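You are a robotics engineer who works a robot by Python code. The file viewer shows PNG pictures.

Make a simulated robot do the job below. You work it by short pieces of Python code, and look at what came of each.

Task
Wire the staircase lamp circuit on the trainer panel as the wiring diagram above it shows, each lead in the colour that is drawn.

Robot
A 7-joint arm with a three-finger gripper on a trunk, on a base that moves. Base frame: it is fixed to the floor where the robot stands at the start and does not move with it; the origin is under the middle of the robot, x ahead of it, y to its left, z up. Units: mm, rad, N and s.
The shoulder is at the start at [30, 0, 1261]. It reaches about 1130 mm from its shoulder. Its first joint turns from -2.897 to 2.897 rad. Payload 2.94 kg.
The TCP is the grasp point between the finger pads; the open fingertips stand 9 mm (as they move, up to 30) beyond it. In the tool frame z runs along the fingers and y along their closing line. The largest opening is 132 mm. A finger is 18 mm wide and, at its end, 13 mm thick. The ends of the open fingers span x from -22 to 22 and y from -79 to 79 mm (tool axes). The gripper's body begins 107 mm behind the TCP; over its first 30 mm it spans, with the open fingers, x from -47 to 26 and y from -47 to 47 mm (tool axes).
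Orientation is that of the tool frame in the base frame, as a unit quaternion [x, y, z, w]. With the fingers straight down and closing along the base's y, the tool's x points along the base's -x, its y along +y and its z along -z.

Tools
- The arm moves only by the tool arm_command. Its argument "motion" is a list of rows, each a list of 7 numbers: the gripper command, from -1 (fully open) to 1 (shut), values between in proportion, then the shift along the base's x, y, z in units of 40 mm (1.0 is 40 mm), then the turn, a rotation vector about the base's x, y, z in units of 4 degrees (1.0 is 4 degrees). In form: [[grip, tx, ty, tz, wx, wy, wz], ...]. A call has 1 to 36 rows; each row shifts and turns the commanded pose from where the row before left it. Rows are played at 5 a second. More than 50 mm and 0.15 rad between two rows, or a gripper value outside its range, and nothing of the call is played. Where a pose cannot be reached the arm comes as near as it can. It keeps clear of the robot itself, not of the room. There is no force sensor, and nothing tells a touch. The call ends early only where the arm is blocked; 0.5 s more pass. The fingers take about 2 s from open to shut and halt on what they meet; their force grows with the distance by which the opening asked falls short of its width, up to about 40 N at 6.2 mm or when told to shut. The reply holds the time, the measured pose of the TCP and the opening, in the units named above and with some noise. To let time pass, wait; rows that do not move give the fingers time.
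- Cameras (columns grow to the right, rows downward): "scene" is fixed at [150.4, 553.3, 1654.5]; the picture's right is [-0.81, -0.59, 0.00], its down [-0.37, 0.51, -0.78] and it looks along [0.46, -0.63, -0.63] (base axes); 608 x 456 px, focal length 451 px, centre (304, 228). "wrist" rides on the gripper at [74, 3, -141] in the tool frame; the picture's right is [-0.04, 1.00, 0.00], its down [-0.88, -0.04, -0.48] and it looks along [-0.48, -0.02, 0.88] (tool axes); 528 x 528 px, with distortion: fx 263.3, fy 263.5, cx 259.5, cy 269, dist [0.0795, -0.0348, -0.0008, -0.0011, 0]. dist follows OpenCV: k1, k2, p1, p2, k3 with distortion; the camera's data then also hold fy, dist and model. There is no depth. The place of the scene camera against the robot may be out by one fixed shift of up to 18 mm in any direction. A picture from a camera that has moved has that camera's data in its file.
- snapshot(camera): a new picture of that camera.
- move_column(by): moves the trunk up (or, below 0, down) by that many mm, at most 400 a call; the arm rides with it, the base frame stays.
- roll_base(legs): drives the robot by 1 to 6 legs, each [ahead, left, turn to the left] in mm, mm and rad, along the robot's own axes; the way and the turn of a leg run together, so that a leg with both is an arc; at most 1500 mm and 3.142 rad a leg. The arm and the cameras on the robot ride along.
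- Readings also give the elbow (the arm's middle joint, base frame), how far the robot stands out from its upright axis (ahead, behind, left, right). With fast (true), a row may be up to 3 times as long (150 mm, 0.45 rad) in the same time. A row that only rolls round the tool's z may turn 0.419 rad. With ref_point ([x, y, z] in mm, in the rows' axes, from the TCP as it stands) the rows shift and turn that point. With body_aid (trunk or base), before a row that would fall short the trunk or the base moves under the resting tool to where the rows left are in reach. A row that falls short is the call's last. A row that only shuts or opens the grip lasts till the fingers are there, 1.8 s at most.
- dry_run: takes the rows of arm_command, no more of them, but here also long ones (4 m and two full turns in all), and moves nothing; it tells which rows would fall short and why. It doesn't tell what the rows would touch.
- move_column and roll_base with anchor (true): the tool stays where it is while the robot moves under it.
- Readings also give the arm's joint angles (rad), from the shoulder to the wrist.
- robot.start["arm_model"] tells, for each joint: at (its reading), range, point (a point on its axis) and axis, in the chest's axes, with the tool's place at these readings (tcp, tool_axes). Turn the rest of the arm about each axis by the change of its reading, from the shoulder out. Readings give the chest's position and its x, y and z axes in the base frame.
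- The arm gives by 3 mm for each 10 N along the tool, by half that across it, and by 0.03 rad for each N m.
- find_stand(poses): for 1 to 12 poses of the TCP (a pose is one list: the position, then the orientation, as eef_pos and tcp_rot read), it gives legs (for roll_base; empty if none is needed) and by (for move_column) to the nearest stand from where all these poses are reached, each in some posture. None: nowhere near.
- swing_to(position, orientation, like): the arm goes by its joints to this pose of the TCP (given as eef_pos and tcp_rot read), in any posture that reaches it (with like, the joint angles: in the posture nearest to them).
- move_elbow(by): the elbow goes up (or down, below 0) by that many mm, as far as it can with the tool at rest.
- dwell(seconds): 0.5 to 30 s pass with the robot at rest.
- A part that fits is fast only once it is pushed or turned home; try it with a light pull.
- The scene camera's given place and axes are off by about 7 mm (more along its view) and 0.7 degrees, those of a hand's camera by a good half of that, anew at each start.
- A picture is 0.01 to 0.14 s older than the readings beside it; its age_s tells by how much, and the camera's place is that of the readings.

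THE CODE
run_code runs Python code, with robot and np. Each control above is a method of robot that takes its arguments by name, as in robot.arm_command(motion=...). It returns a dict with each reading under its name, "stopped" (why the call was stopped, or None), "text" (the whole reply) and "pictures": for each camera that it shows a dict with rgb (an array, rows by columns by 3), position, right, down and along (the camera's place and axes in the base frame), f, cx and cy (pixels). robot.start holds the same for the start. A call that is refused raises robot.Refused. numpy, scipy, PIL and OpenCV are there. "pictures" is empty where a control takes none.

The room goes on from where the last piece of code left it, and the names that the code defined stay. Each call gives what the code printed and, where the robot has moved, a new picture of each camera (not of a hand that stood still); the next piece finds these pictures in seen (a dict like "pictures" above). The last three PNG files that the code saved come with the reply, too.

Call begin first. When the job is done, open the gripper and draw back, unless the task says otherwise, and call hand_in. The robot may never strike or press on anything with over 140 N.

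Request:
begin()

```text
The code runs in /workdir/runs/start0.
clock: 0.0
eef_pos: [416.2, -287.1, 1270.2]
tcp_rot: [0.001, 1.0, 0.001, -0.001]
grip_width: 132.3
joint angles: [0.642, -0.019, 0.265, 1.798, 0.002, 1.098, -0.642]
elbow: [103.7, -54.4, 1693.6]
trunk travel left (down, up): [-325.0, 215.0]
robot x, y, heading: [-3.6, 0.1, -0.001]
stands out: [479.0, 270.0, 272.0, 375.0]
chest position: [3.6, -0.7, 1260.5]
chest axes: [[1.0, 0.0, -0.0029], [0.0, 1.0, 0.0008], [0.0029, -0.0008, 1.0]]
at 0 s; pictures: scene, wrist
```

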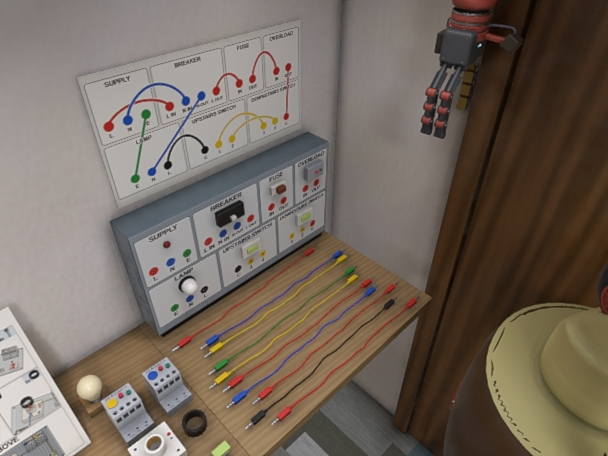

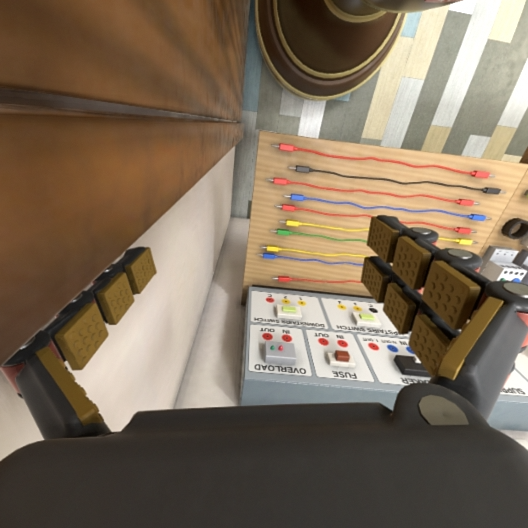

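```python
import cv2, json
from PIL import Image
s=robot.start
for k,v in s.items():
    if k!='pictures': print(k, v)
for c,p in s['pictures'].items():
    print(c,{k:v for k,v in p.items() if k!='rgb'})
im=s['pictures']['scene']['rgb']
Image.fromarray(im[10:230,60:330]).resize((1350,1100),Image.LANCZOS).save('a.png')
Image.fromarray(im[130:456,90:440]).resize((1400,1304),Image.LANCZOS).save('b.png')
```

```text
stopped None
text clock: 0.0
eef_pos: [416.2, -287.1, 1270.2]
tcp_rot: [0.001, 1.0, 0.001, -0.001]
grip_width: 132.3
joint angles: [0.642, -0.019, 0.265, 1.798, 0.002, 1.098, -0.642]
elbow: [103.7, -54.4, 1693.6]
trunk travel left (down, up): [-325.0, 215.0]
robot x, y, heading: [-3.6, 0.1, -0.001]
stands out: [479.0, 270.0, 272.0, 375.0]
chest position: [3.6, -0.7, 1260.5]
chest axes: [[1.0, 0.0, -0.0029], [0.0, 1.0, 0.0008], [0.0029, -0.0008, 1.0]]
clock 0.0
eef_pos [416.2, -287.1, 1270.2]
tcp_rot [0.001, 1.0, 0.001, -0.001]
grip_width 132.3
joint angles [0.642, -0.019, 0.265, 1.798, 0.002, 1.098, -0.642]
elbow [103.7, -54.4, 1693.6]
trunk travel left (down, up) [-325.0, 215.0]
robot x, y, heading [-3.6, 0.1, -0.001]
stands out [479.0, 270.0, 272.0, 375.0]
chest position [3.6, -0.7, 1260.5]
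chest axes [[1.0, 0.0, -0.0029], [0.0, 1.0, 0.0008], [0.0029, -0.0008, 1.0]]
arm_model {'at': [0.64193, -0.0192, 0.26512, 1.79699, 0.00122, 1.09694, -0.64246], 'range': [[-2.86234, 2.86234], [-1.46608, 2.05949], [-0.45379, 1.65806], [0.03491, 2.56563], [-2.86234, 2.86234], [-2.00713, 2.00713], [-3.00197, 3.00197]], 'point': [[26.9, 0.9, -176.9], [26.4, 1.0, 1.1], [22.3, 3.8, 224.7], [97.6, -52.8, 431.7], [207.0, -134.6, 409.0], [407.6, -284.3, 282.1], [408.0, -284.4, 212.1]], 'axis': [[0.0029, -0.0008, -1.0], [0.5987, 0.801, 0.0011], [0.5987, 0.801, 0.0011], [0.5987, 0.801, 0.0011], [0.7146, -0.5336, -0.4523], [0.5992, 0.8006, 0.0021], [0.0048, -0.001, -1.0]], 'slides': [False, False, False, False, False, False, False], 'tcp': [408.9, -284.6, 14.1], 'tool_axes': [[-1.0, -0.0001, -0.0048], [0.0, 1.0, -0.001], [0.0048, -0.001, -1.0]]}
scene {'position': array([ 150.4,  553.3, 1654.5]), 'right': array([-0.8087, -0.5882,  0.    ]), 'down': array([-0.3715,  0.5108, -0.7753]), 'along': array([ 0.456 , -0.627 , -0.6316]), 'f': 450.8, 'cx': 304.0, 'cy': 228.0, 'age_s': 0.108}
wrist {'position': array([ 342.8, -283.7, 1411.6]), 'right': array([ 4.270e-02,  9.991e-01, -8.000e-04]), 'down': array([ 0.8801, -0.0373,  0.4733]), 'along': array([ 0.4728, -0.0209, -0.8809]), 'f': 263.3, 'cx': 259.5, 'cy': 269.0, 'fy': 263.5, 'dist': array([ 0.0795, -0.0348, -0.0008, -0.0011,  0.    ]), 'model': 'radial', 'age_s': 0.096}
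at 0 s; pictures: a.png, b.png
```

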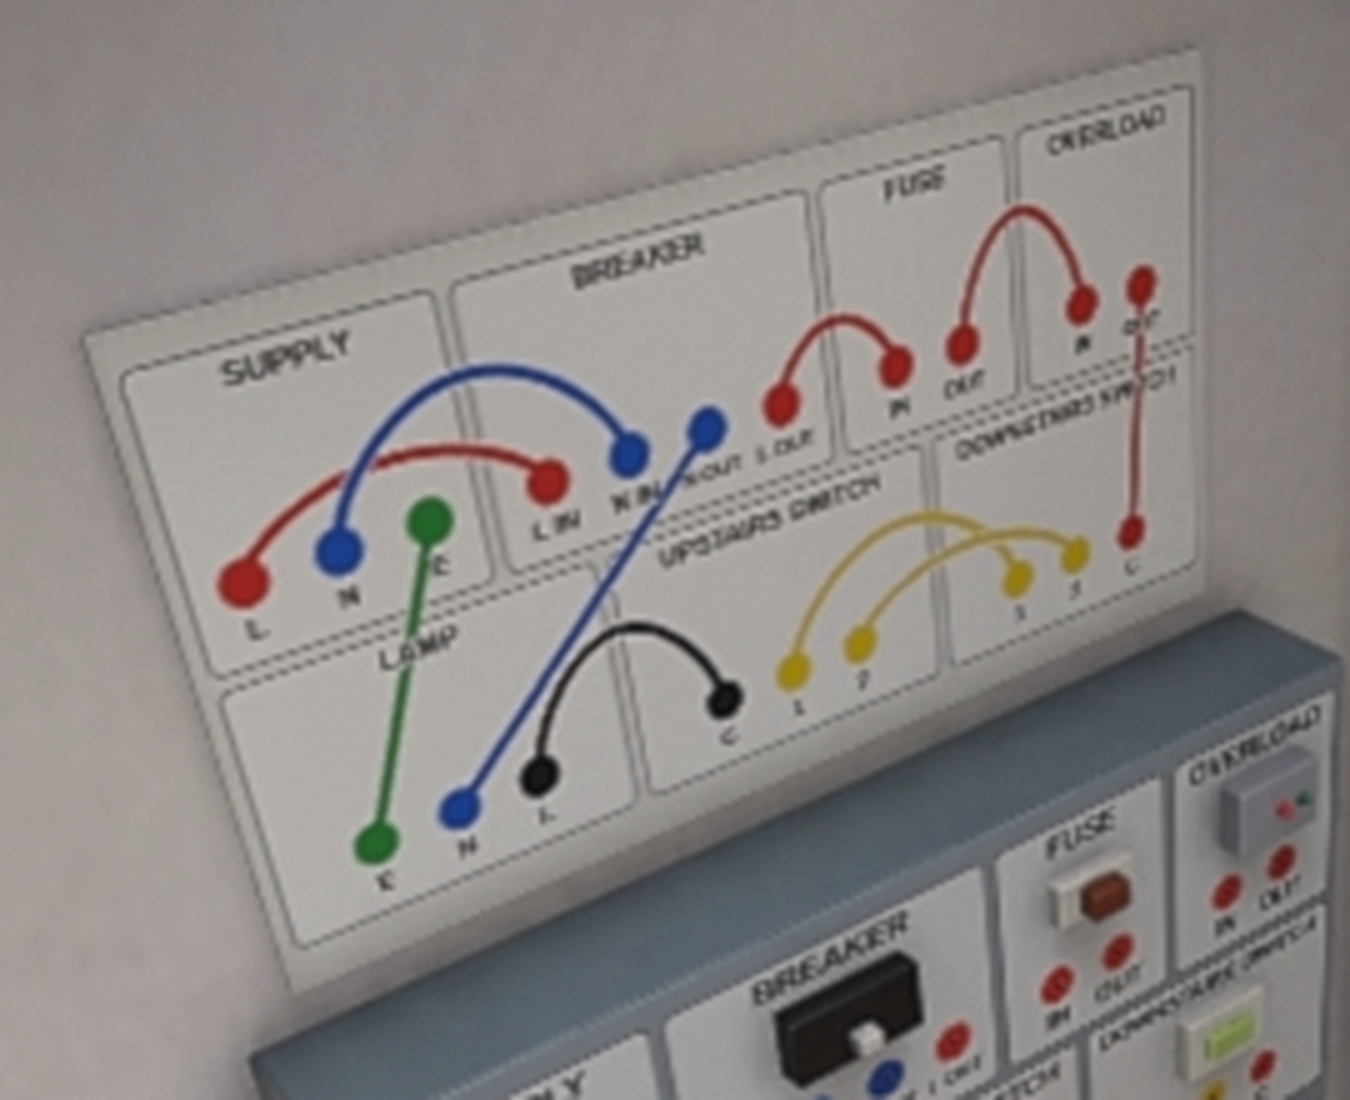

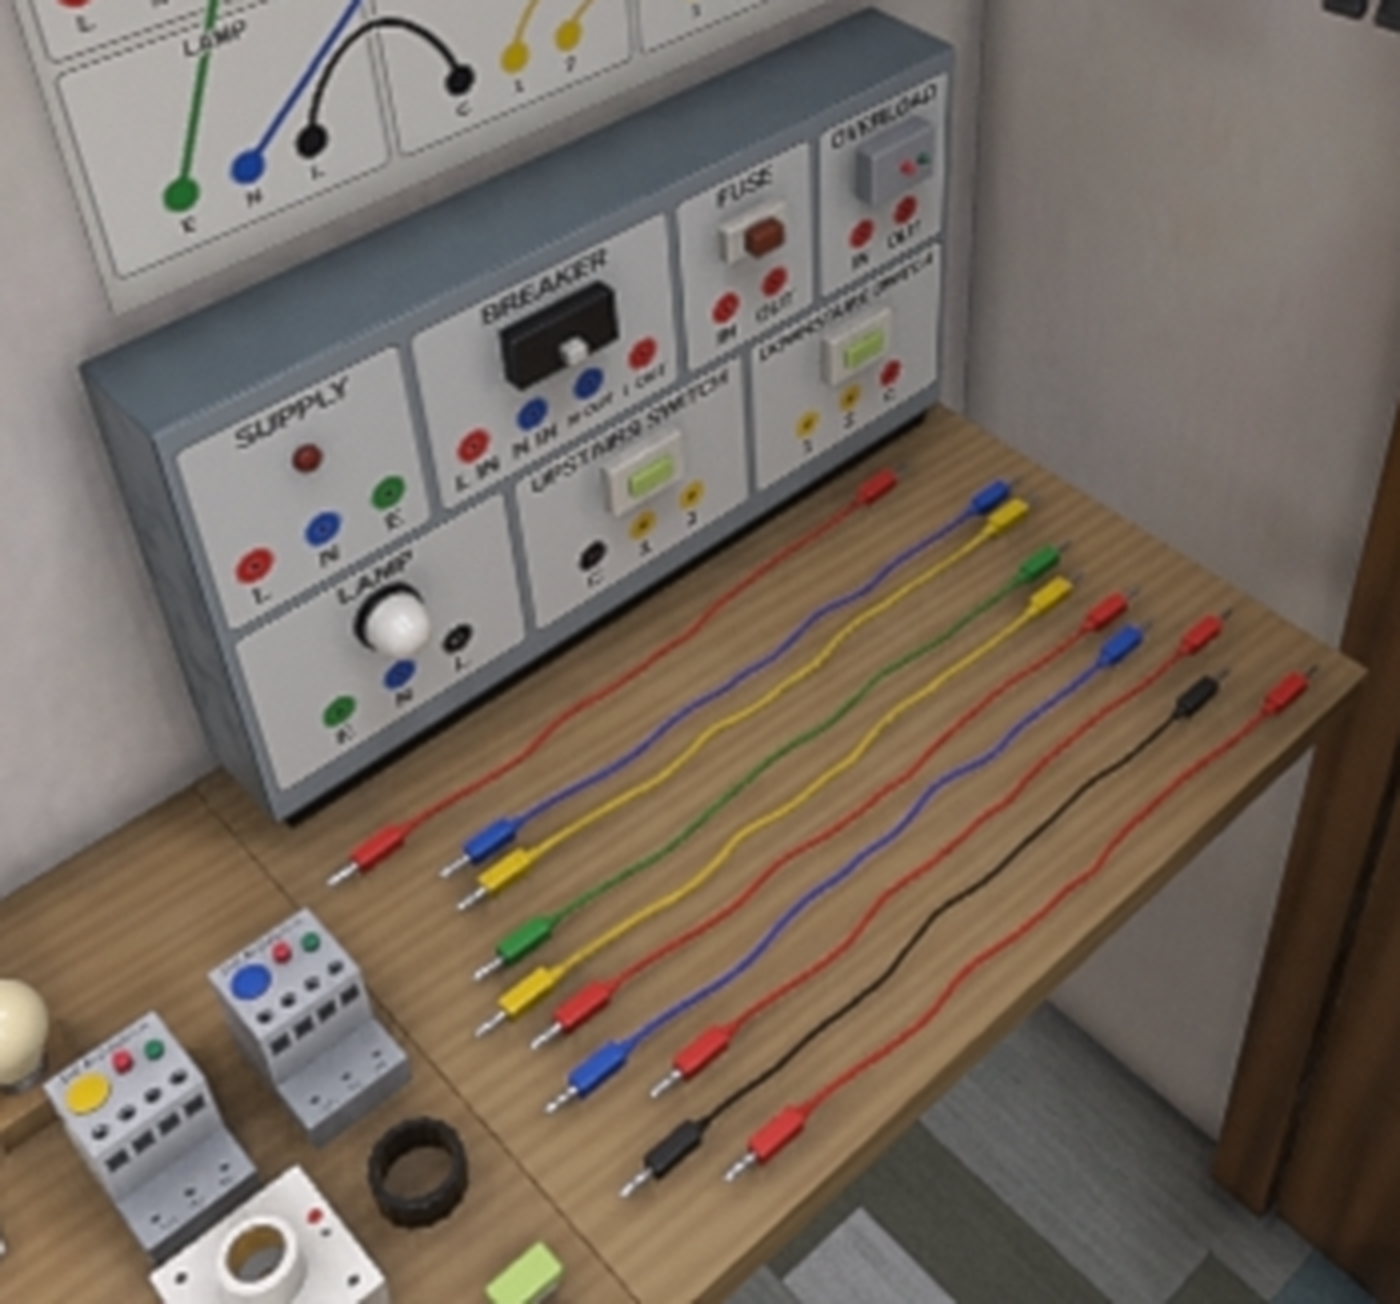

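```python
from scipy.spatial.transform import Rotation as Rot
from scipy.optimize import least_squares
np.set_printoptions(precision=3,suppress=True,linewidth=150)
def Kd(p):
    K=np.array([[p['f'],0,p['cx']],[0,p.get('fy',p['f']),p['cy']],[0,0,1.]])
    d=np.array(p.get('dist',np.zeros(5)),float)
    return K,d
def camR(p):
    R=np.stack([p['right'],p['down'],p['along']],1)
    u,_,vt=np.linalg.svd(R); return u@vt
def ray(p,u,v):
    K,d=Kd(p)
    xy=cv2.undistortPointsIter(np.array([[[u,v]]],float),K,d,None,None,(cv2.TERM_CRITERIA_COUNT,50,0))[0,0]
    r=camR(p)@np.array([xy[0],xy[1],1.]); return np.array(p['position'],float),r/np.linalg.norm(r)
def proj(p,P):
    K,d=Kd(p); P=np.atleast_2d(np.array(P,float))
    c=(P-p['position'])@camR(p)
    return cv2.projectPoints(c,np.zeros(3),np.zeros(3),K,d)[0][:,0]
def tri(obs):
    A=np.zeros((3,3));b=np.zeros(3);rs=[]
    for p,u,v in obs:
        o,r=ray(p,u,v);M=np.eye(3)-np.outer(r,r);A+=M;b+=M@o;rs.append((o,M))
    X=np.linalg.solve(A,b)
    return X,[round(float(np.linalg.norm(M@(X-o))),1) for o,M in rs]
def onplane(p,u,v,axis,val):
    o,r=ray(p,u,v); return o+r*(val-o[axis])/r[axis]
def zoom(p,box,k,name,grid=True):
    im=p['rgb'] if isinstance(p,dict) else p
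    x0,y0,x1,y1=box
    a=np.array(Image.fromarray(im[y0:y1,x0:x1]).resize(((x1-x0)*k,(y1-y0)*k),Image.BICUBIC))
    if grid:
        st=20 if (x1-x0)>120 else 10
        for x in range((x0+st-1)//st*st,x1,st):
            X=int((x-x0+.5)*k); cv2.line(a,(X,0),(X,8),(0,255,255),1); cv2.putText(a,str(x),(X-12,22),0,0.4,(0,255,255),1)
        for y in range((y0+st-1)//st*st,y1,st):
            Y=int((y-y0+.5)*k); cv2.line(a,(0,Y),(8,Y),(0,255,255),1); cv2.putText(a,str(y),(10,Y+4),0,0.4,(0,255,255),1)
    Image.fromarray(a).save(name); return a
S0=s['pictures']['scene'];W0=s['pictures']['wrist']
pairs={'corner':((431,297.5),(260,131)),'red10R':((411.5,303),(287,147)),'red10L':((284,413),(481,174)),'blkL':((258,417),(491,190)),'red1R':((309,252),(283,279)),
 'ovOUT':((316,182.5),(268,337)),'ovIN':((305,188.5),(287,337.5)),'LOUT':((250.5,218),(374,347)),'dC':((312.5,223),(270,300)),'paneltopR':((328,141),(243,372))}
for k,(a,b) in pairs.items(): print(k,*tri([(S0,*a),(W0,*b)]))
print('door edge', onplane(W0,243,122,2,0), onplane(W0,238,218,2,0),onplane(W0,250,30,2,0))
zoom(W0,(220,100,528,420),4,'a.png')
```

```text
corner [ 352.796 -283.899  773.306] [1.9, 1.9]
red10R [ 383.77  -227.576  783.631] [2.8, 2.8]
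red10L [462.543 195.441 785.803] [1.6, 1.6]
blkL [499.947 231.9   783.069] [0.8, 0.8]
red1R [ 710.033 -235.262  781.464] [4.5, 4.5]
ovOUT [ 722.475 -282.555  992.039] [5.4, 5.4]
ovIN [ 729.08  -243.078  990.275] [3.8, 3.8]
LOUT [759.026 -61.844 992.427] [3.6, 3.6]
dC [ 725.963 -274.02   856.442] [4.6, 4.6]
paneltopR [ 714.439 -328.208 1092.603] [0.7, 0.7]
door edge [ 330.301 -359.93     0.   ] [ 778.009 -421.567    0.   ] [  21.308 -308.033    0.   ]
at 0 s; pictures: a.png
```

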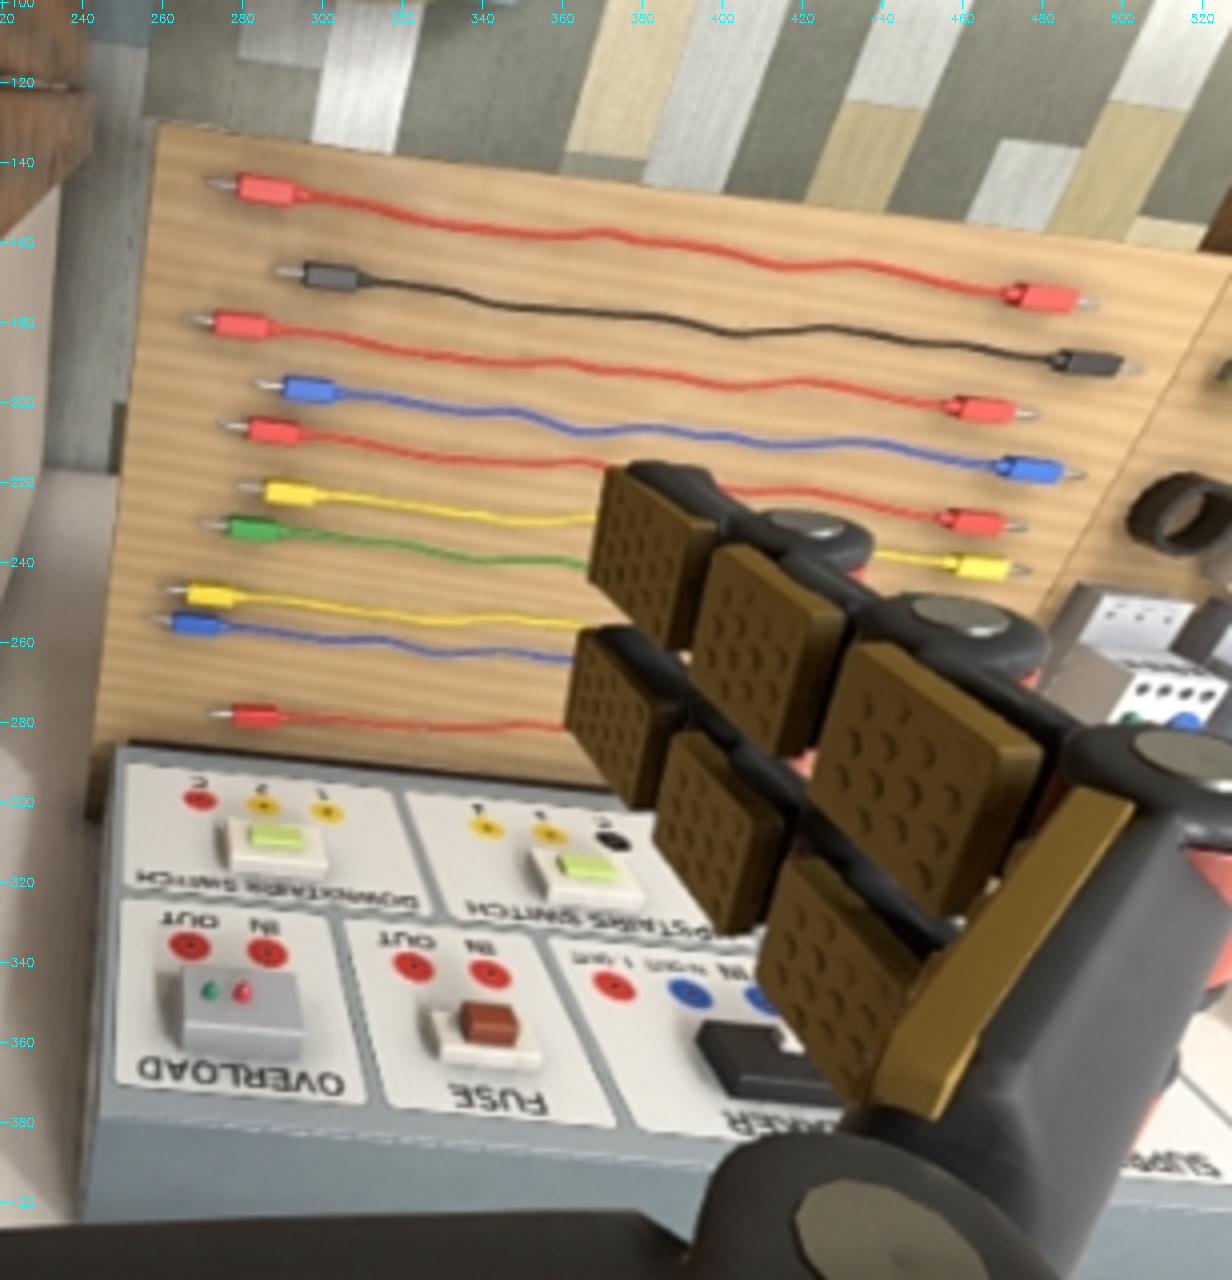

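```python
LOG=[]   # (tag, reading, picture)
st={'p':np.array(s['eef_pos'],float),'R':Rot.from_quat(s['tcp_rot']),'g':-1.0,'last':s}
def pose(r): return np.array(r['eef_pos'],float),Rot.from_quat(r['tcp_rot'])
def gval(w): return float(np.clip(1-2*w/132.0,-1,1))
def mkrows(p0,R0,p1,R1,g,step=40.,astep=0.12,nmin=1):
    d=np.array(p1,float)-p0; w=(R1*R0.inv()).as_rotvec()
    n=max(nmin,int(np.ceil(np.linalg.norm(d)/step-1e-9)),int(np.ceil(np.linalg.norm(w)/astep-1e-9)))
    return [[g,*(d/n/40.),*(np.degrees(w)/n/4.)] for _ in range(n)]
def play(rows,**kw):
    r=None
    for i in range(0,len(rows),36):
        ch=[[float(x) for x in q] for q in rows[i:i+36]]
        r=robot.arm_command(motion=ch,**kw); st['last']=r
        for q in ch:
            st['p']=st['p']+np.array(q[1:4])*40; st['R']=Rot.from_rotvec(np.radians(np.array(q[4:7])*4))*st['R']; st['g']=q[0]
        if r['stopped']:
            print('STOPPED',r['text']); st['p'],st['R']=pose(r); raise RuntimeError('stopped')
    return r
def err(r=None):
    r=r or st['last']; p,R=pose(r)
    return p-st['p'],np.degrees((R*st['R'].inv()).as_rotvec())
def go(p=None,R=None,g=None,step=40.,astep=0.12,nmin=1,**kw):
    p=st['p'] if p is None else p; R=st['R'] if R is None else R; g=st['g'] if g is None else g
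    return play(mkrows(st['p'],st['R'],p,R,g,step,astep,nmin),**kw)
def toolR(yaw,tilt,roll=0):
    # yaw: heading (deg) of the forward direction; tilt: fingers lean forward from straight down; roll about the forward axis
    R0=Rot.from_matrix(np.diag([-1,1,-1.]))
    return Rot.from_euler('z',yaw,degrees=True)*Rot.from_euler('x',roll,degrees=True)*Rot.from_euler('y',-tilt,degrees=True)*R0
r=go([430,-20,1200],toolR(-9.5,0))
print(r['text']); print(err()); print(r['pictures'].keys())
r2=robot.snapshot(camera='wrist'); print(r2.keys()); print(r2['text'])
```

```text
clock: 2.6
eef_pos: [429.2, -18.1, 1201.5]
tcp_rot: [0.081, 0.997, -0.002, -0.001]
grip_width: 132.3
joint angles: [0.047, -0.178, 0.37, 2.04, -0.005, 0.906, 0.115]
elbow: [73.3, -0.5, 1693.7]
joints allow a turn about the tool's z of: [2.793, -3.142]
trunk travel left (down, up): [-325.0, 215.0]
robot x, y, heading: [-3.6, 0.1, -0.001]
stands out: [481.0, 270.0, 275.0, 270.0]
chest position: [3.1, 0.3, 1259.6]
chest axes: [[1.0, 0.0001, -0.0027], [-0.0001, 1.0, -0.0008], [0.0027, 0.0008, 1.0]]
(array([-0.8,  1.9,  1.5]), array([-0.219,  0.133,  0.211]))
dict_keys([])
dict_keys(['stopped', 'text', 'taken', 'pictures'])
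taken
at 3 s; pictures: scene, wrist
```

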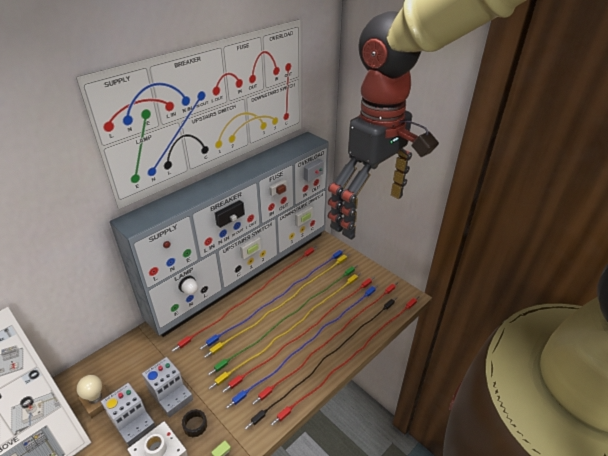

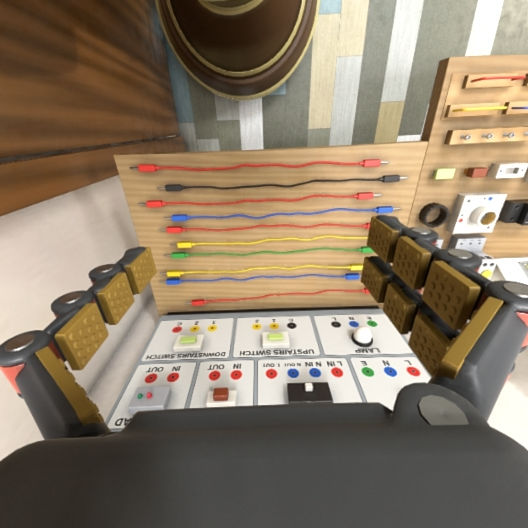

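```python
def snap(cam='wrist',tag=None):
    p=robot.snapshot(camera=cam)['pictures'][cam]
    if tag is not None: LOG.append((tag,st['last'],p))
    return p
def grip(w):
    return play([[gval(w) if w is not None else 1.0,0,0,0,0,0,0]])
W1=snap('wrist','v1')
# tool x toward the scene camera horizontally
go([400,250,1290],toolR(-9.5,0))
ims=[];wi=[]
for w in (132,40,15,0):
    r=grip(w); print(w,r['grip_width'],r['eef_pos'],err())
    S=snap('scene');W=snap('wrist')
    c=proj(S,r['eef_pos'])[0].astype(int); print(c)
    ims.append(S['rgb'][max(c[1]-170,0):c[1]+50,c[0]-100:c[0]+120]); wi.append(W['rgb'])
Image.fromarray(np.vstack([np.hstack(ims[:2]),np.hstack(ims[2:])])).resize((1320,1320),Image.BICUBIC).save('a.png')
Image.fromarray(np.vstack([np.hstack(wi[:2]),np.hstack(wi[2:])])).save('b.png')
```

```text
132 132.3 [398.4, 252.1, 1293.0] (array([-1.6,  2.1,  3. ]), array([-0.219,  0.133,  0.211]))
[284 257]
40 39.5 [398.6, 252.2, 1292.6] (array([-1.4,  2.2,  2.6]), array([-0.228,  0.019,  0.211]))
[283 257]
15 14.7 [396.7, 252.0, 1293.6] (array([-3.3,  2. ,  3.6]), array([-0.447,  0.152,  0.325]))
[285 257]
0 0.1 [396.4, 252.1, 1294.0] (array([-3.6,  2.1,  4. ]), array([-0.561,  0.162,  0.325]))
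[285 257]
at 10 s; pictures: scene, wrist, a.png, b.png
```

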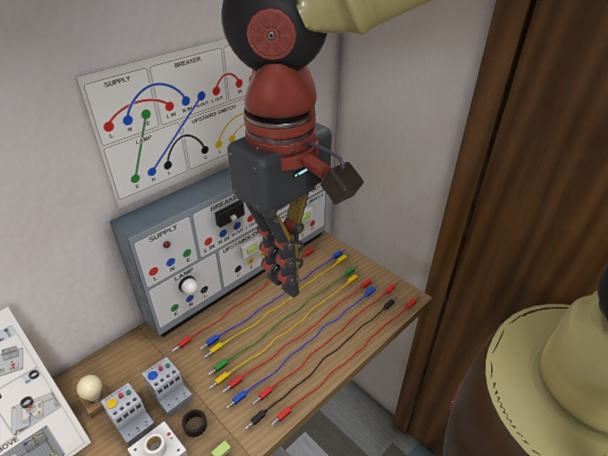

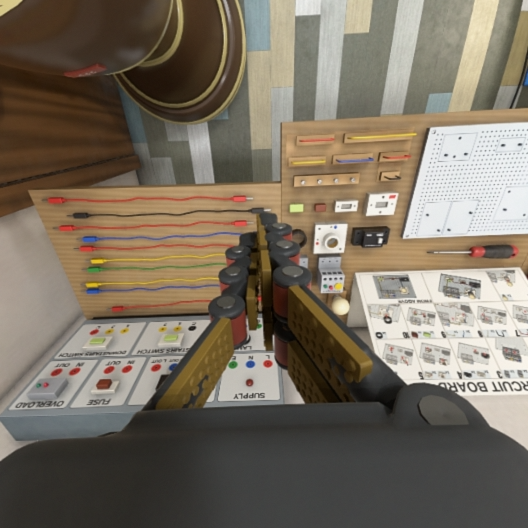

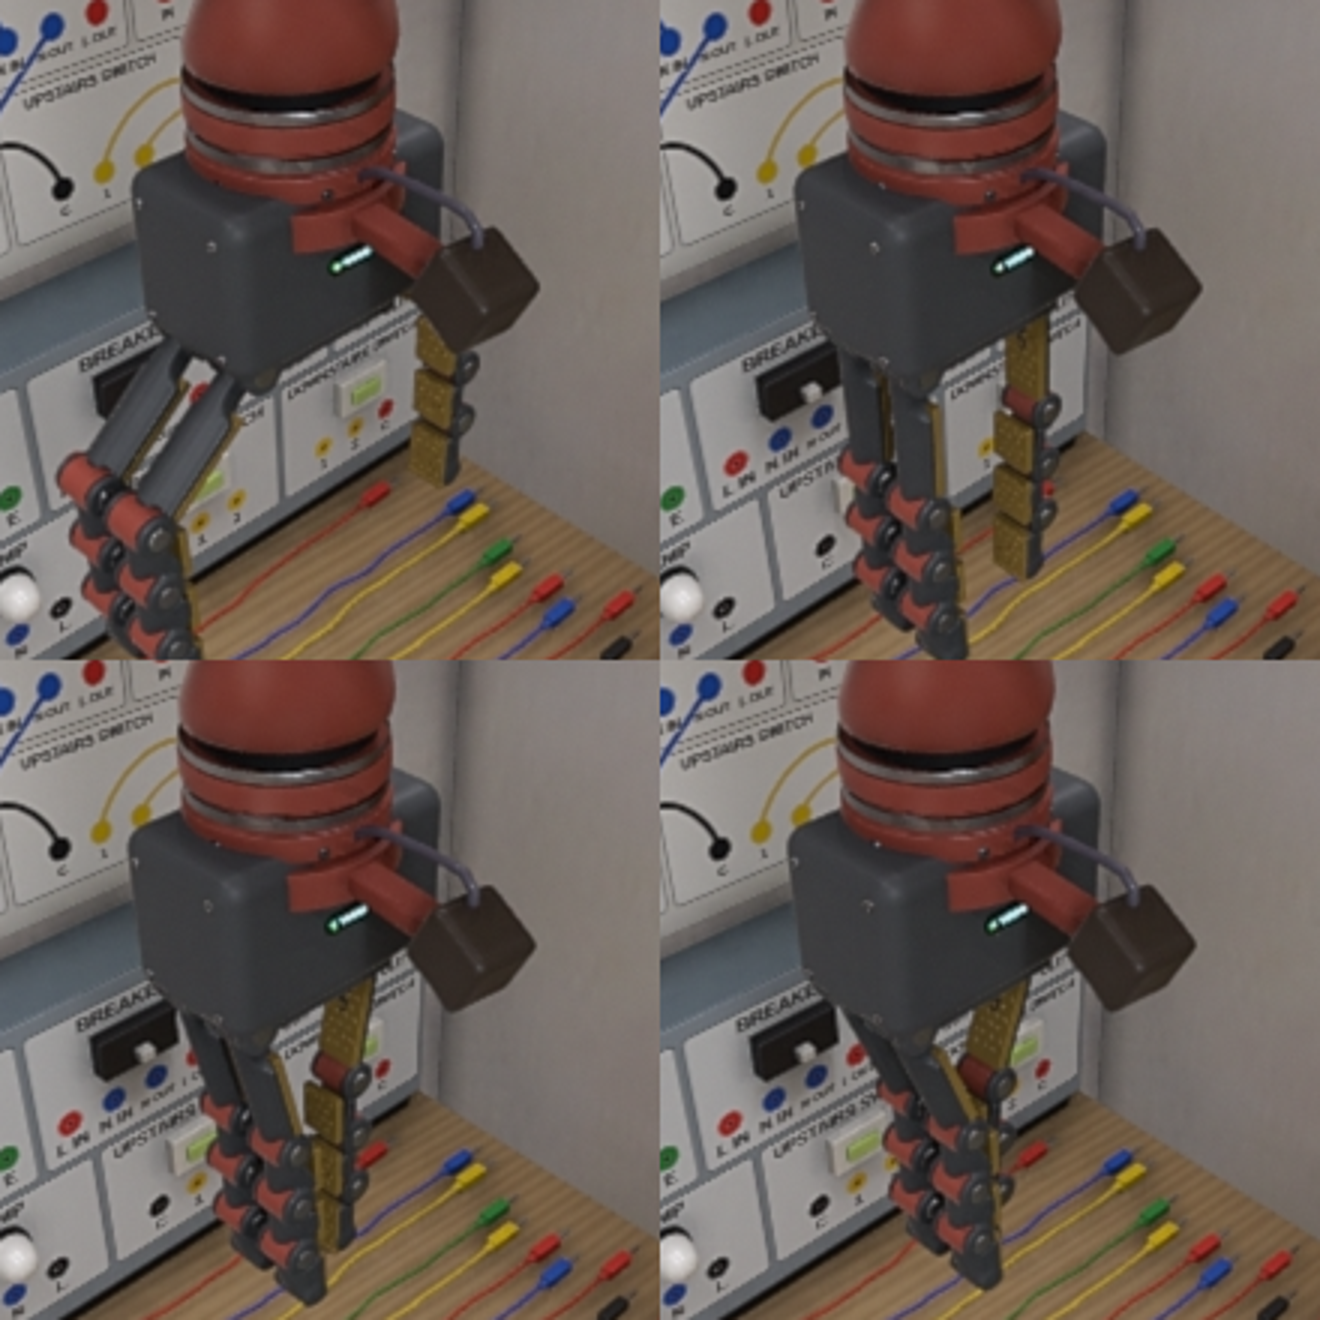

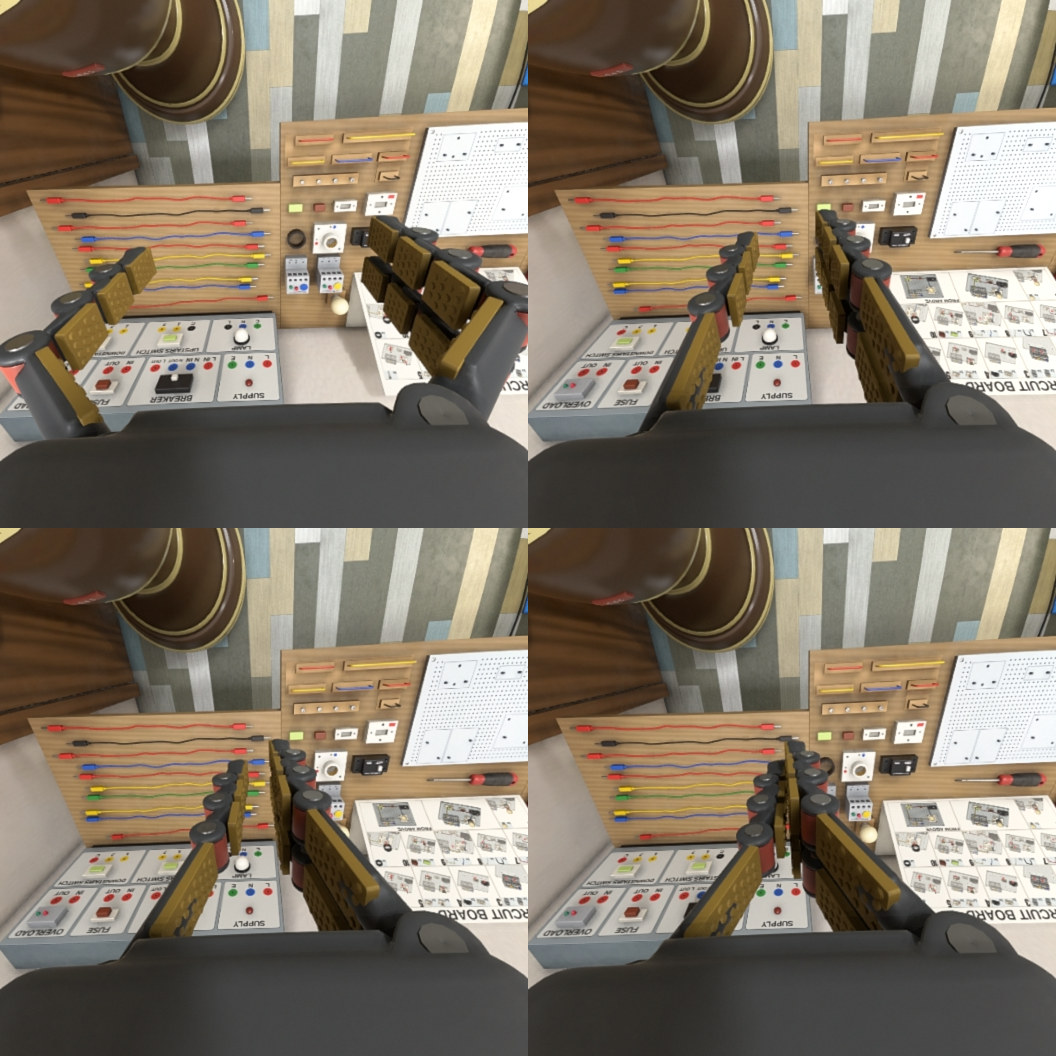

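```python
YAW=-9.5
O=np.array([759,-62,0.]); 
def setframe(O_,yaw):
    global O,YAW,U,V,Z,RP
    O=np.array(O_,float);YAW=yaw;a=np.radians(yaw)
    U=np.array([np.cos(a),np.sin(a),0]);V=np.array([-np.sin(a),np.cos(a),0]);Z=np.array([0,0,1.]);RP=np.stack([U,V,Z],1)
setframe(O,YAW)
def B(u,v,z): return O+RP@np.array([u,v,z],float)
def PF(P): return (np.array(P,float)-O)@RP
def settle(n=1):
    return play([[st['g'],0,0,0,0,0,0]]*n)
grip(132)
def sync(): st['p'],st['R']=pose(st['last'])
sync()
views=[((-170,60,1000),0,50,0),((-130,180,960),0,55,0),((-130,30,950),0,55,0),((-130,-130,950),0,55,0)]
ims=[]
for i,(p,dy,t,ro) in enumerate(views):
    r=go(B(*p),toolR(YAW+dy,t,ro)); print(err(),r['joint angles'],r['elbow'])
    ims.append(snap('wrist','cal%d'%i)['rgb'])
Image.fromarray(np.vstack([np.hstack(ims[:2]),np.hstack(ims[2:])])[::-1,::-1]).save('a.png')
```

```text
(array([ 0.866,  2.765, -2.1  ]), array([ 0.335,  0.39 , -0.103])) [-0.159, -0.471, 1.621, 1.44, -2.423, 0.377, 2.679] [150.9, 18.3, 1504.8]
(array([ 0.309, -0.188,  0.   ]), array([ 0.088,  0.423, -0.04 ])) [-0.393, -0.017, 1.534, 1.159, -2.265, 0.597, 2.709] [235.8, 85.4, 1467.1]
(array([ 0.366, -0.845,  0.1  ]), array([ 0.322,  0.147, -0.035])) [-0.059, -0.138, 1.684, 1.213, -2.813, 0.59, 3.002] [226.5, 10.4, 1472.4]
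(array([ 24.273, 137.961,  -0.9  ]), array([-0.155,  0.493, -0.568])) [-0.014, -0.148, 1.682, 1.227, -2.859, 0.585, 3.012] [222.0, 6.9, 1476.2]
at 19 s; pictures: scene, wrist, a.png
```

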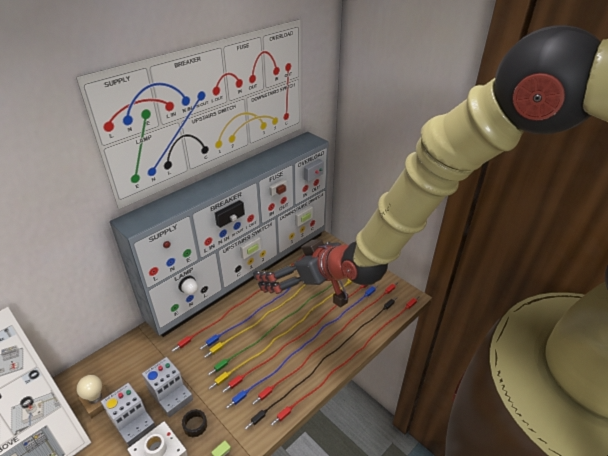

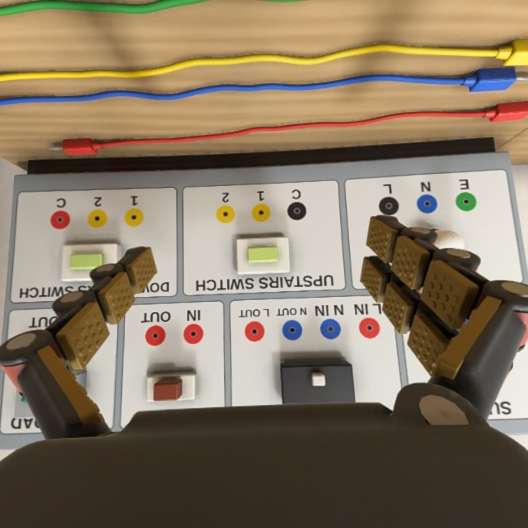

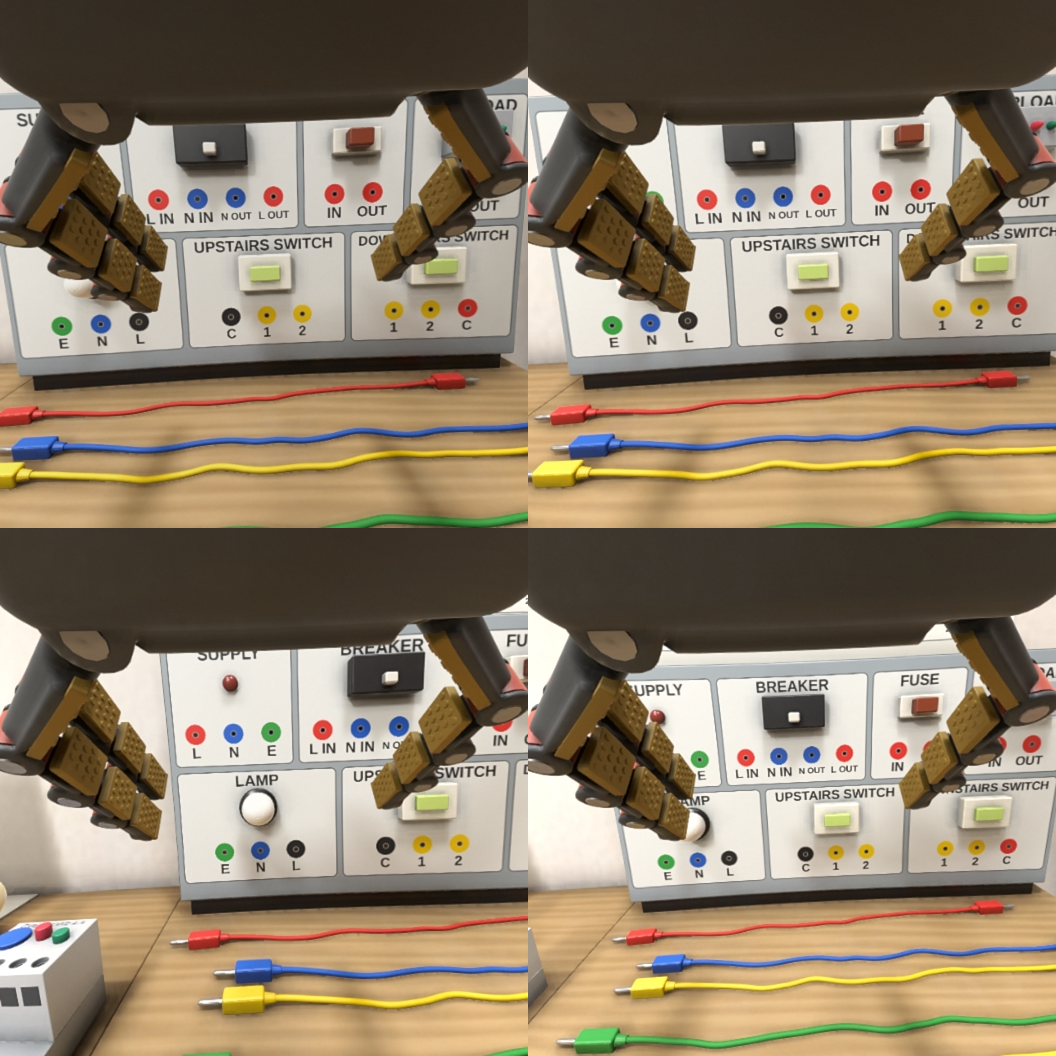

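```python
print(st['last']['text']); print({k:v for k,v in st['last'].items() if k not in('text','pictures')})
sync()
AM=s['arm_model']
def fk(q,r=None):
    r=r or st['last']
    T=np.eye(4);pts=[]
    for i in range(7):
        a=np.array(AM['axis'][i]);a=a/np.linalg.norm(a);p=np.array(AM['point'][i])
        pts.append((T@np.append(p,1))[:3])
        Ri=Rot.from_rotvec(a*(q[i]-AM['at'][i])).as_matrix();Ti=np.eye(4);Ti[:3,:3]=Ri;Ti[:3,3]=p-Ri@p
        T=T@Ti
    C=np.array(r['chest axes']).T;c=np.array(r['chest position'])
    tcp=(T@np.append(AM['tcp'],1))[:3];Rt=T[:3,:3]@np.array(AM['tool_axes']).T
    return c+C@tcp,Rot.from_matrix(C@Rt),np.array([c+C@p for p in pts])
p,R,pts=fk(st['last']['joint angles']);print(p,R.as_quat(),pts)
for t,r,p in LOG:
    P,R=pose(r)
    print(t,R.inv().apply(p['position']-P),R.inv().apply(p['along']),R.inv().apply(p['right']))
print([k for k in dir(robot) if not k.startswith('_')])
```

```text
clock: 18.7
eef_pos: [633.6, -30.8, 949.1]
tcp_rot: [0.077, 0.885, -0.042, 0.456]
grip_width: 131.0
joint angles: [-0.014, -0.148, 1.682, 1.227, -2.859, 0.585, 3.012]
elbow: [222.0, 6.9, 1476.2]
out of reach, approached as far as the arm can: row 1 (row 1: joint 3, 5, 7 at its end (1 is at the shoulder); short by 19.0 mm and 0.017 rad)
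joints allow a turn about the tool's z of: [0.0, -5.934]
trunk travel left (down, up): [-352.0, 188.0]
robot x, y, heading: [-3.6, 0.1, -0.001]
stands out: [666.0, 270.0, 276.0, 270.0]
chest position: [4.2, 1.5, 1286.4]
chest axes: [[1.0, 0.0, -0.0038], [0.0, 1.0, -0.0012], [0.0038, 0.0012, 1.0]]
{'stopped': None, 'clock': 18.7, 'eef_pos': [633.6, -30.8, 949.1], 'tcp_rot': [0.077, 0.885, -0.042, 0.456], 'grip_width': 131.0, 'joint angles': [-0.014, -0.148, 1.682, 1.227, -2.859, 0.585, 3.012], 'elbow': [222.0, 6.9, 1476.2], 'out of reach, approached as far as the arm can': 'row 1 (row 1: joint 3, 5, 7 at its end (1 is at the shoulder); short by 19.0 mm and 0.017 rad)', "joints allow a turn about the tool's z of": [0.0, -5.934], 'trunk travel left (down, up)': [-352.0, 188.0], 'robot x, y, heading': [-3.6, 0.1, -0.001], 'stands out': [666.0, 270.0, 276.0, 270.0], 'chest position': [4.2, 1.5, 1286.4], 'chest axes': [[1.0, 0.0, -0.0038], [0.0, 1.0, -0.0012], [0.0038, 0.0012, 1.0]]}
[629.508 -31.106 952.246] [ 0.076  0.885 -0.042  0.458] [[  30.428    2.188 1109.397]
 [  30.627    2.52  1287.398]
 [  -2.191    2.531 1508.634]
 [ 222.727    5.603 1475.081]
 [ 310.256    6.573 1367.783]
 [ 414.198    7.437 1107.109]
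 [ 470.413   -2.63  1066.628]]
v1 [  74.847    2.109 -140.285] [-0.478 -0.02   0.878] [-0.041  0.999  0.001]
cal0 [  74.844    1.632 -139.76 ] [-0.474 -0.023  0.88 ] [-0.045  0.999  0.002]
cal1 [  74.957    3.146 -140.71 ] [-0.476 -0.02   0.88 ] [-0.043  0.999 -0.001]
cal2 [  74.504    2.482 -140.647] [-0.474 -0.02   0.88 ] [-0.043  0.999 -0.001]
cal3 [  72.985    1.492 -142.133] [-0.476 -0.019  0.879] [-0.042  0.999 -0.001]
['Refused', 'start']
at 19 s; pictures: none, as the robot has not moved
```

```python
def short(r): return [ (k,r[k]) for k in r if 'out of reach' in k or 'block' in k or 'short' in k]
def play(rows,**kw):
    r=None
    for i in range(0,len(rows),36):
        ch=[[float(x) for x in q] for q in rows[i:i+36]]
        r=robot.arm_command(motion=ch,**kw); st['last']=r
        for q in ch:
            st['p']=st['p']+np.array(q[1:4])*40; st['R']=Rot.from_rotvec(np.radians(np.array(q[4:7])*4))*st['R']; st['g']=q[0]
        if r['stopped'] or short(r):
            print('STOPPED',r['text']); sync(); raise RuntimeError('stopped')
    return r
ps=[snap('wrist') for i in range(5)]
for p in ps: print(p['position'],p['along'],p['right'])
r=go([540,40,1150],toolR(YAW,45)); print(r['text'])
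```

```text
[478.2  -1.6 972.1] [ 0.974 -0.193 -0.123] [0.198 0.98  0.031]
[478.2  -1.6 972.1] [ 0.974 -0.193 -0.123] [0.198 0.98  0.031]
[478.2  -1.6 972.1] [ 0.974 -0.193 -0.123] [0.198 0.98  0.031]
[478.2  -1.6 972.1] [ 0.974 -0.193 -0.123] [0.198 0.98  0.031]
[478.2  -1.6 972.1] [ 0.974 -0.193 -0.123] [0.198 0.98  0.031]
clock: 20.5
eef_pos: [542.0, 39.4, 1148.7]
tcp_rot: [0.075, 0.921, -0.031, 0.381]
grip_width: 131.0
joint angles: [-0.209, -0.447, 1.012, 1.965, -2.049, 0.295, 2.339]
elbow: [85.2, 15.0, 1656.1]
joints allow a turn about the tool's z of: [1.745, -5.76]
trunk travel left (down, up): [-344.0, 196.0]
robot x, y, heading: [-3.6, 0.1, -0.001]
stands out: [577.0, 270.0, 276.0, 270.0]
chest position: [2.9, 2.0, 1286.3]
chest axes: [[1.0, 0.0, -0.0027], [0.0, 1.0, -0.0012], [0.0027, 0.0012, 1.0]]
at 21 s; pictures: scene, wrist
```

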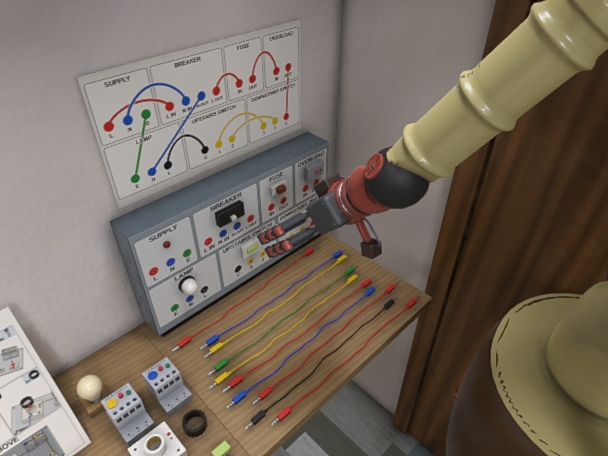

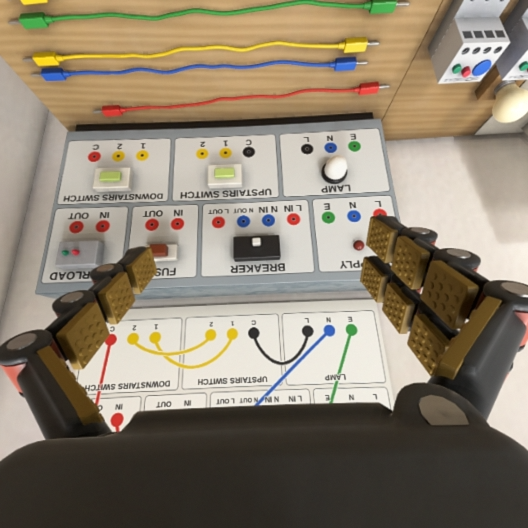

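```python
LOG.append(('cal4',st['last'],seen['wrist']))
zoom(seen['scene'],(240,120,440,290),6,'a.png')
zoom(seen['wrist']['rgb'][::-1,::-1].copy(),(130,90,450,240),4,'b.png',False)
r=go([520,40,1150],toolR(YAW,15)); print(r['joint angles'])
r=robot.move_column(by=-300,anchor=True); st['last']=r; print(r['text'])
for i in range(4):
    r=robot.dwell(seconds=0.5); p=snap('wrist'); print(r['eef_pos'],r['tcp_rot'],p['position'],p['along'].tolist())
```

```text
[-0.115, 0.311, -0.182, 2.365, -0.176, 0.396, 0.433]
clock: 27.5
eef_pos: [519.8, 40.0, 1151.7]
tcp_rot: [0.081, 0.988, -0.01, 0.13]
grip_width: 131.0
joint angles: [-0.117, 0.143, -0.438, 2.023, -0.075, 1.159, 0.3]
elbow: [37.6, 2.6, 1440.3]
trunk travel left (down, up): [-51.0, 489.0]
robot x, y, heading: [-3.6, 0.1, -0.001]
stands out: [557.0, 270.0, 276.0, 270.0]
chest position: [3.0, 0.1, 987.6]
chest axes: [[1.0, 0.0, -0.003], [0.0, 1.0, -0.0012], [0.003, 0.0012, 1.0]]
[519.8, 39.9, 1151.4] [0.081, 0.988, -0.01, 0.13] [ 414.7   59.1 1268.1] [0.6747, -0.1309, -0.7264]
[519.8, 39.9, 1151.4] [0.081, 0.988, -0.01, 0.13] [ 414.7   59.1 1268.1] [0.6747, -0.1309, -0.7264]
[519.8, 39.9, 1151.3] [0.081, 0.988, -0.01, 0.13] [ 414.7   59.1 1268. ] [0.6747, -0.1309, -0.7264]
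[519.8, 39.9, 1151.3] [0.081, 0.988, -0.01, 0.13] [ 414.7   59.1 1268. ] [0.6747, -0.1309, -0.7264]
at 30 s; pictures: scene, wrist, a.png, b.png
```

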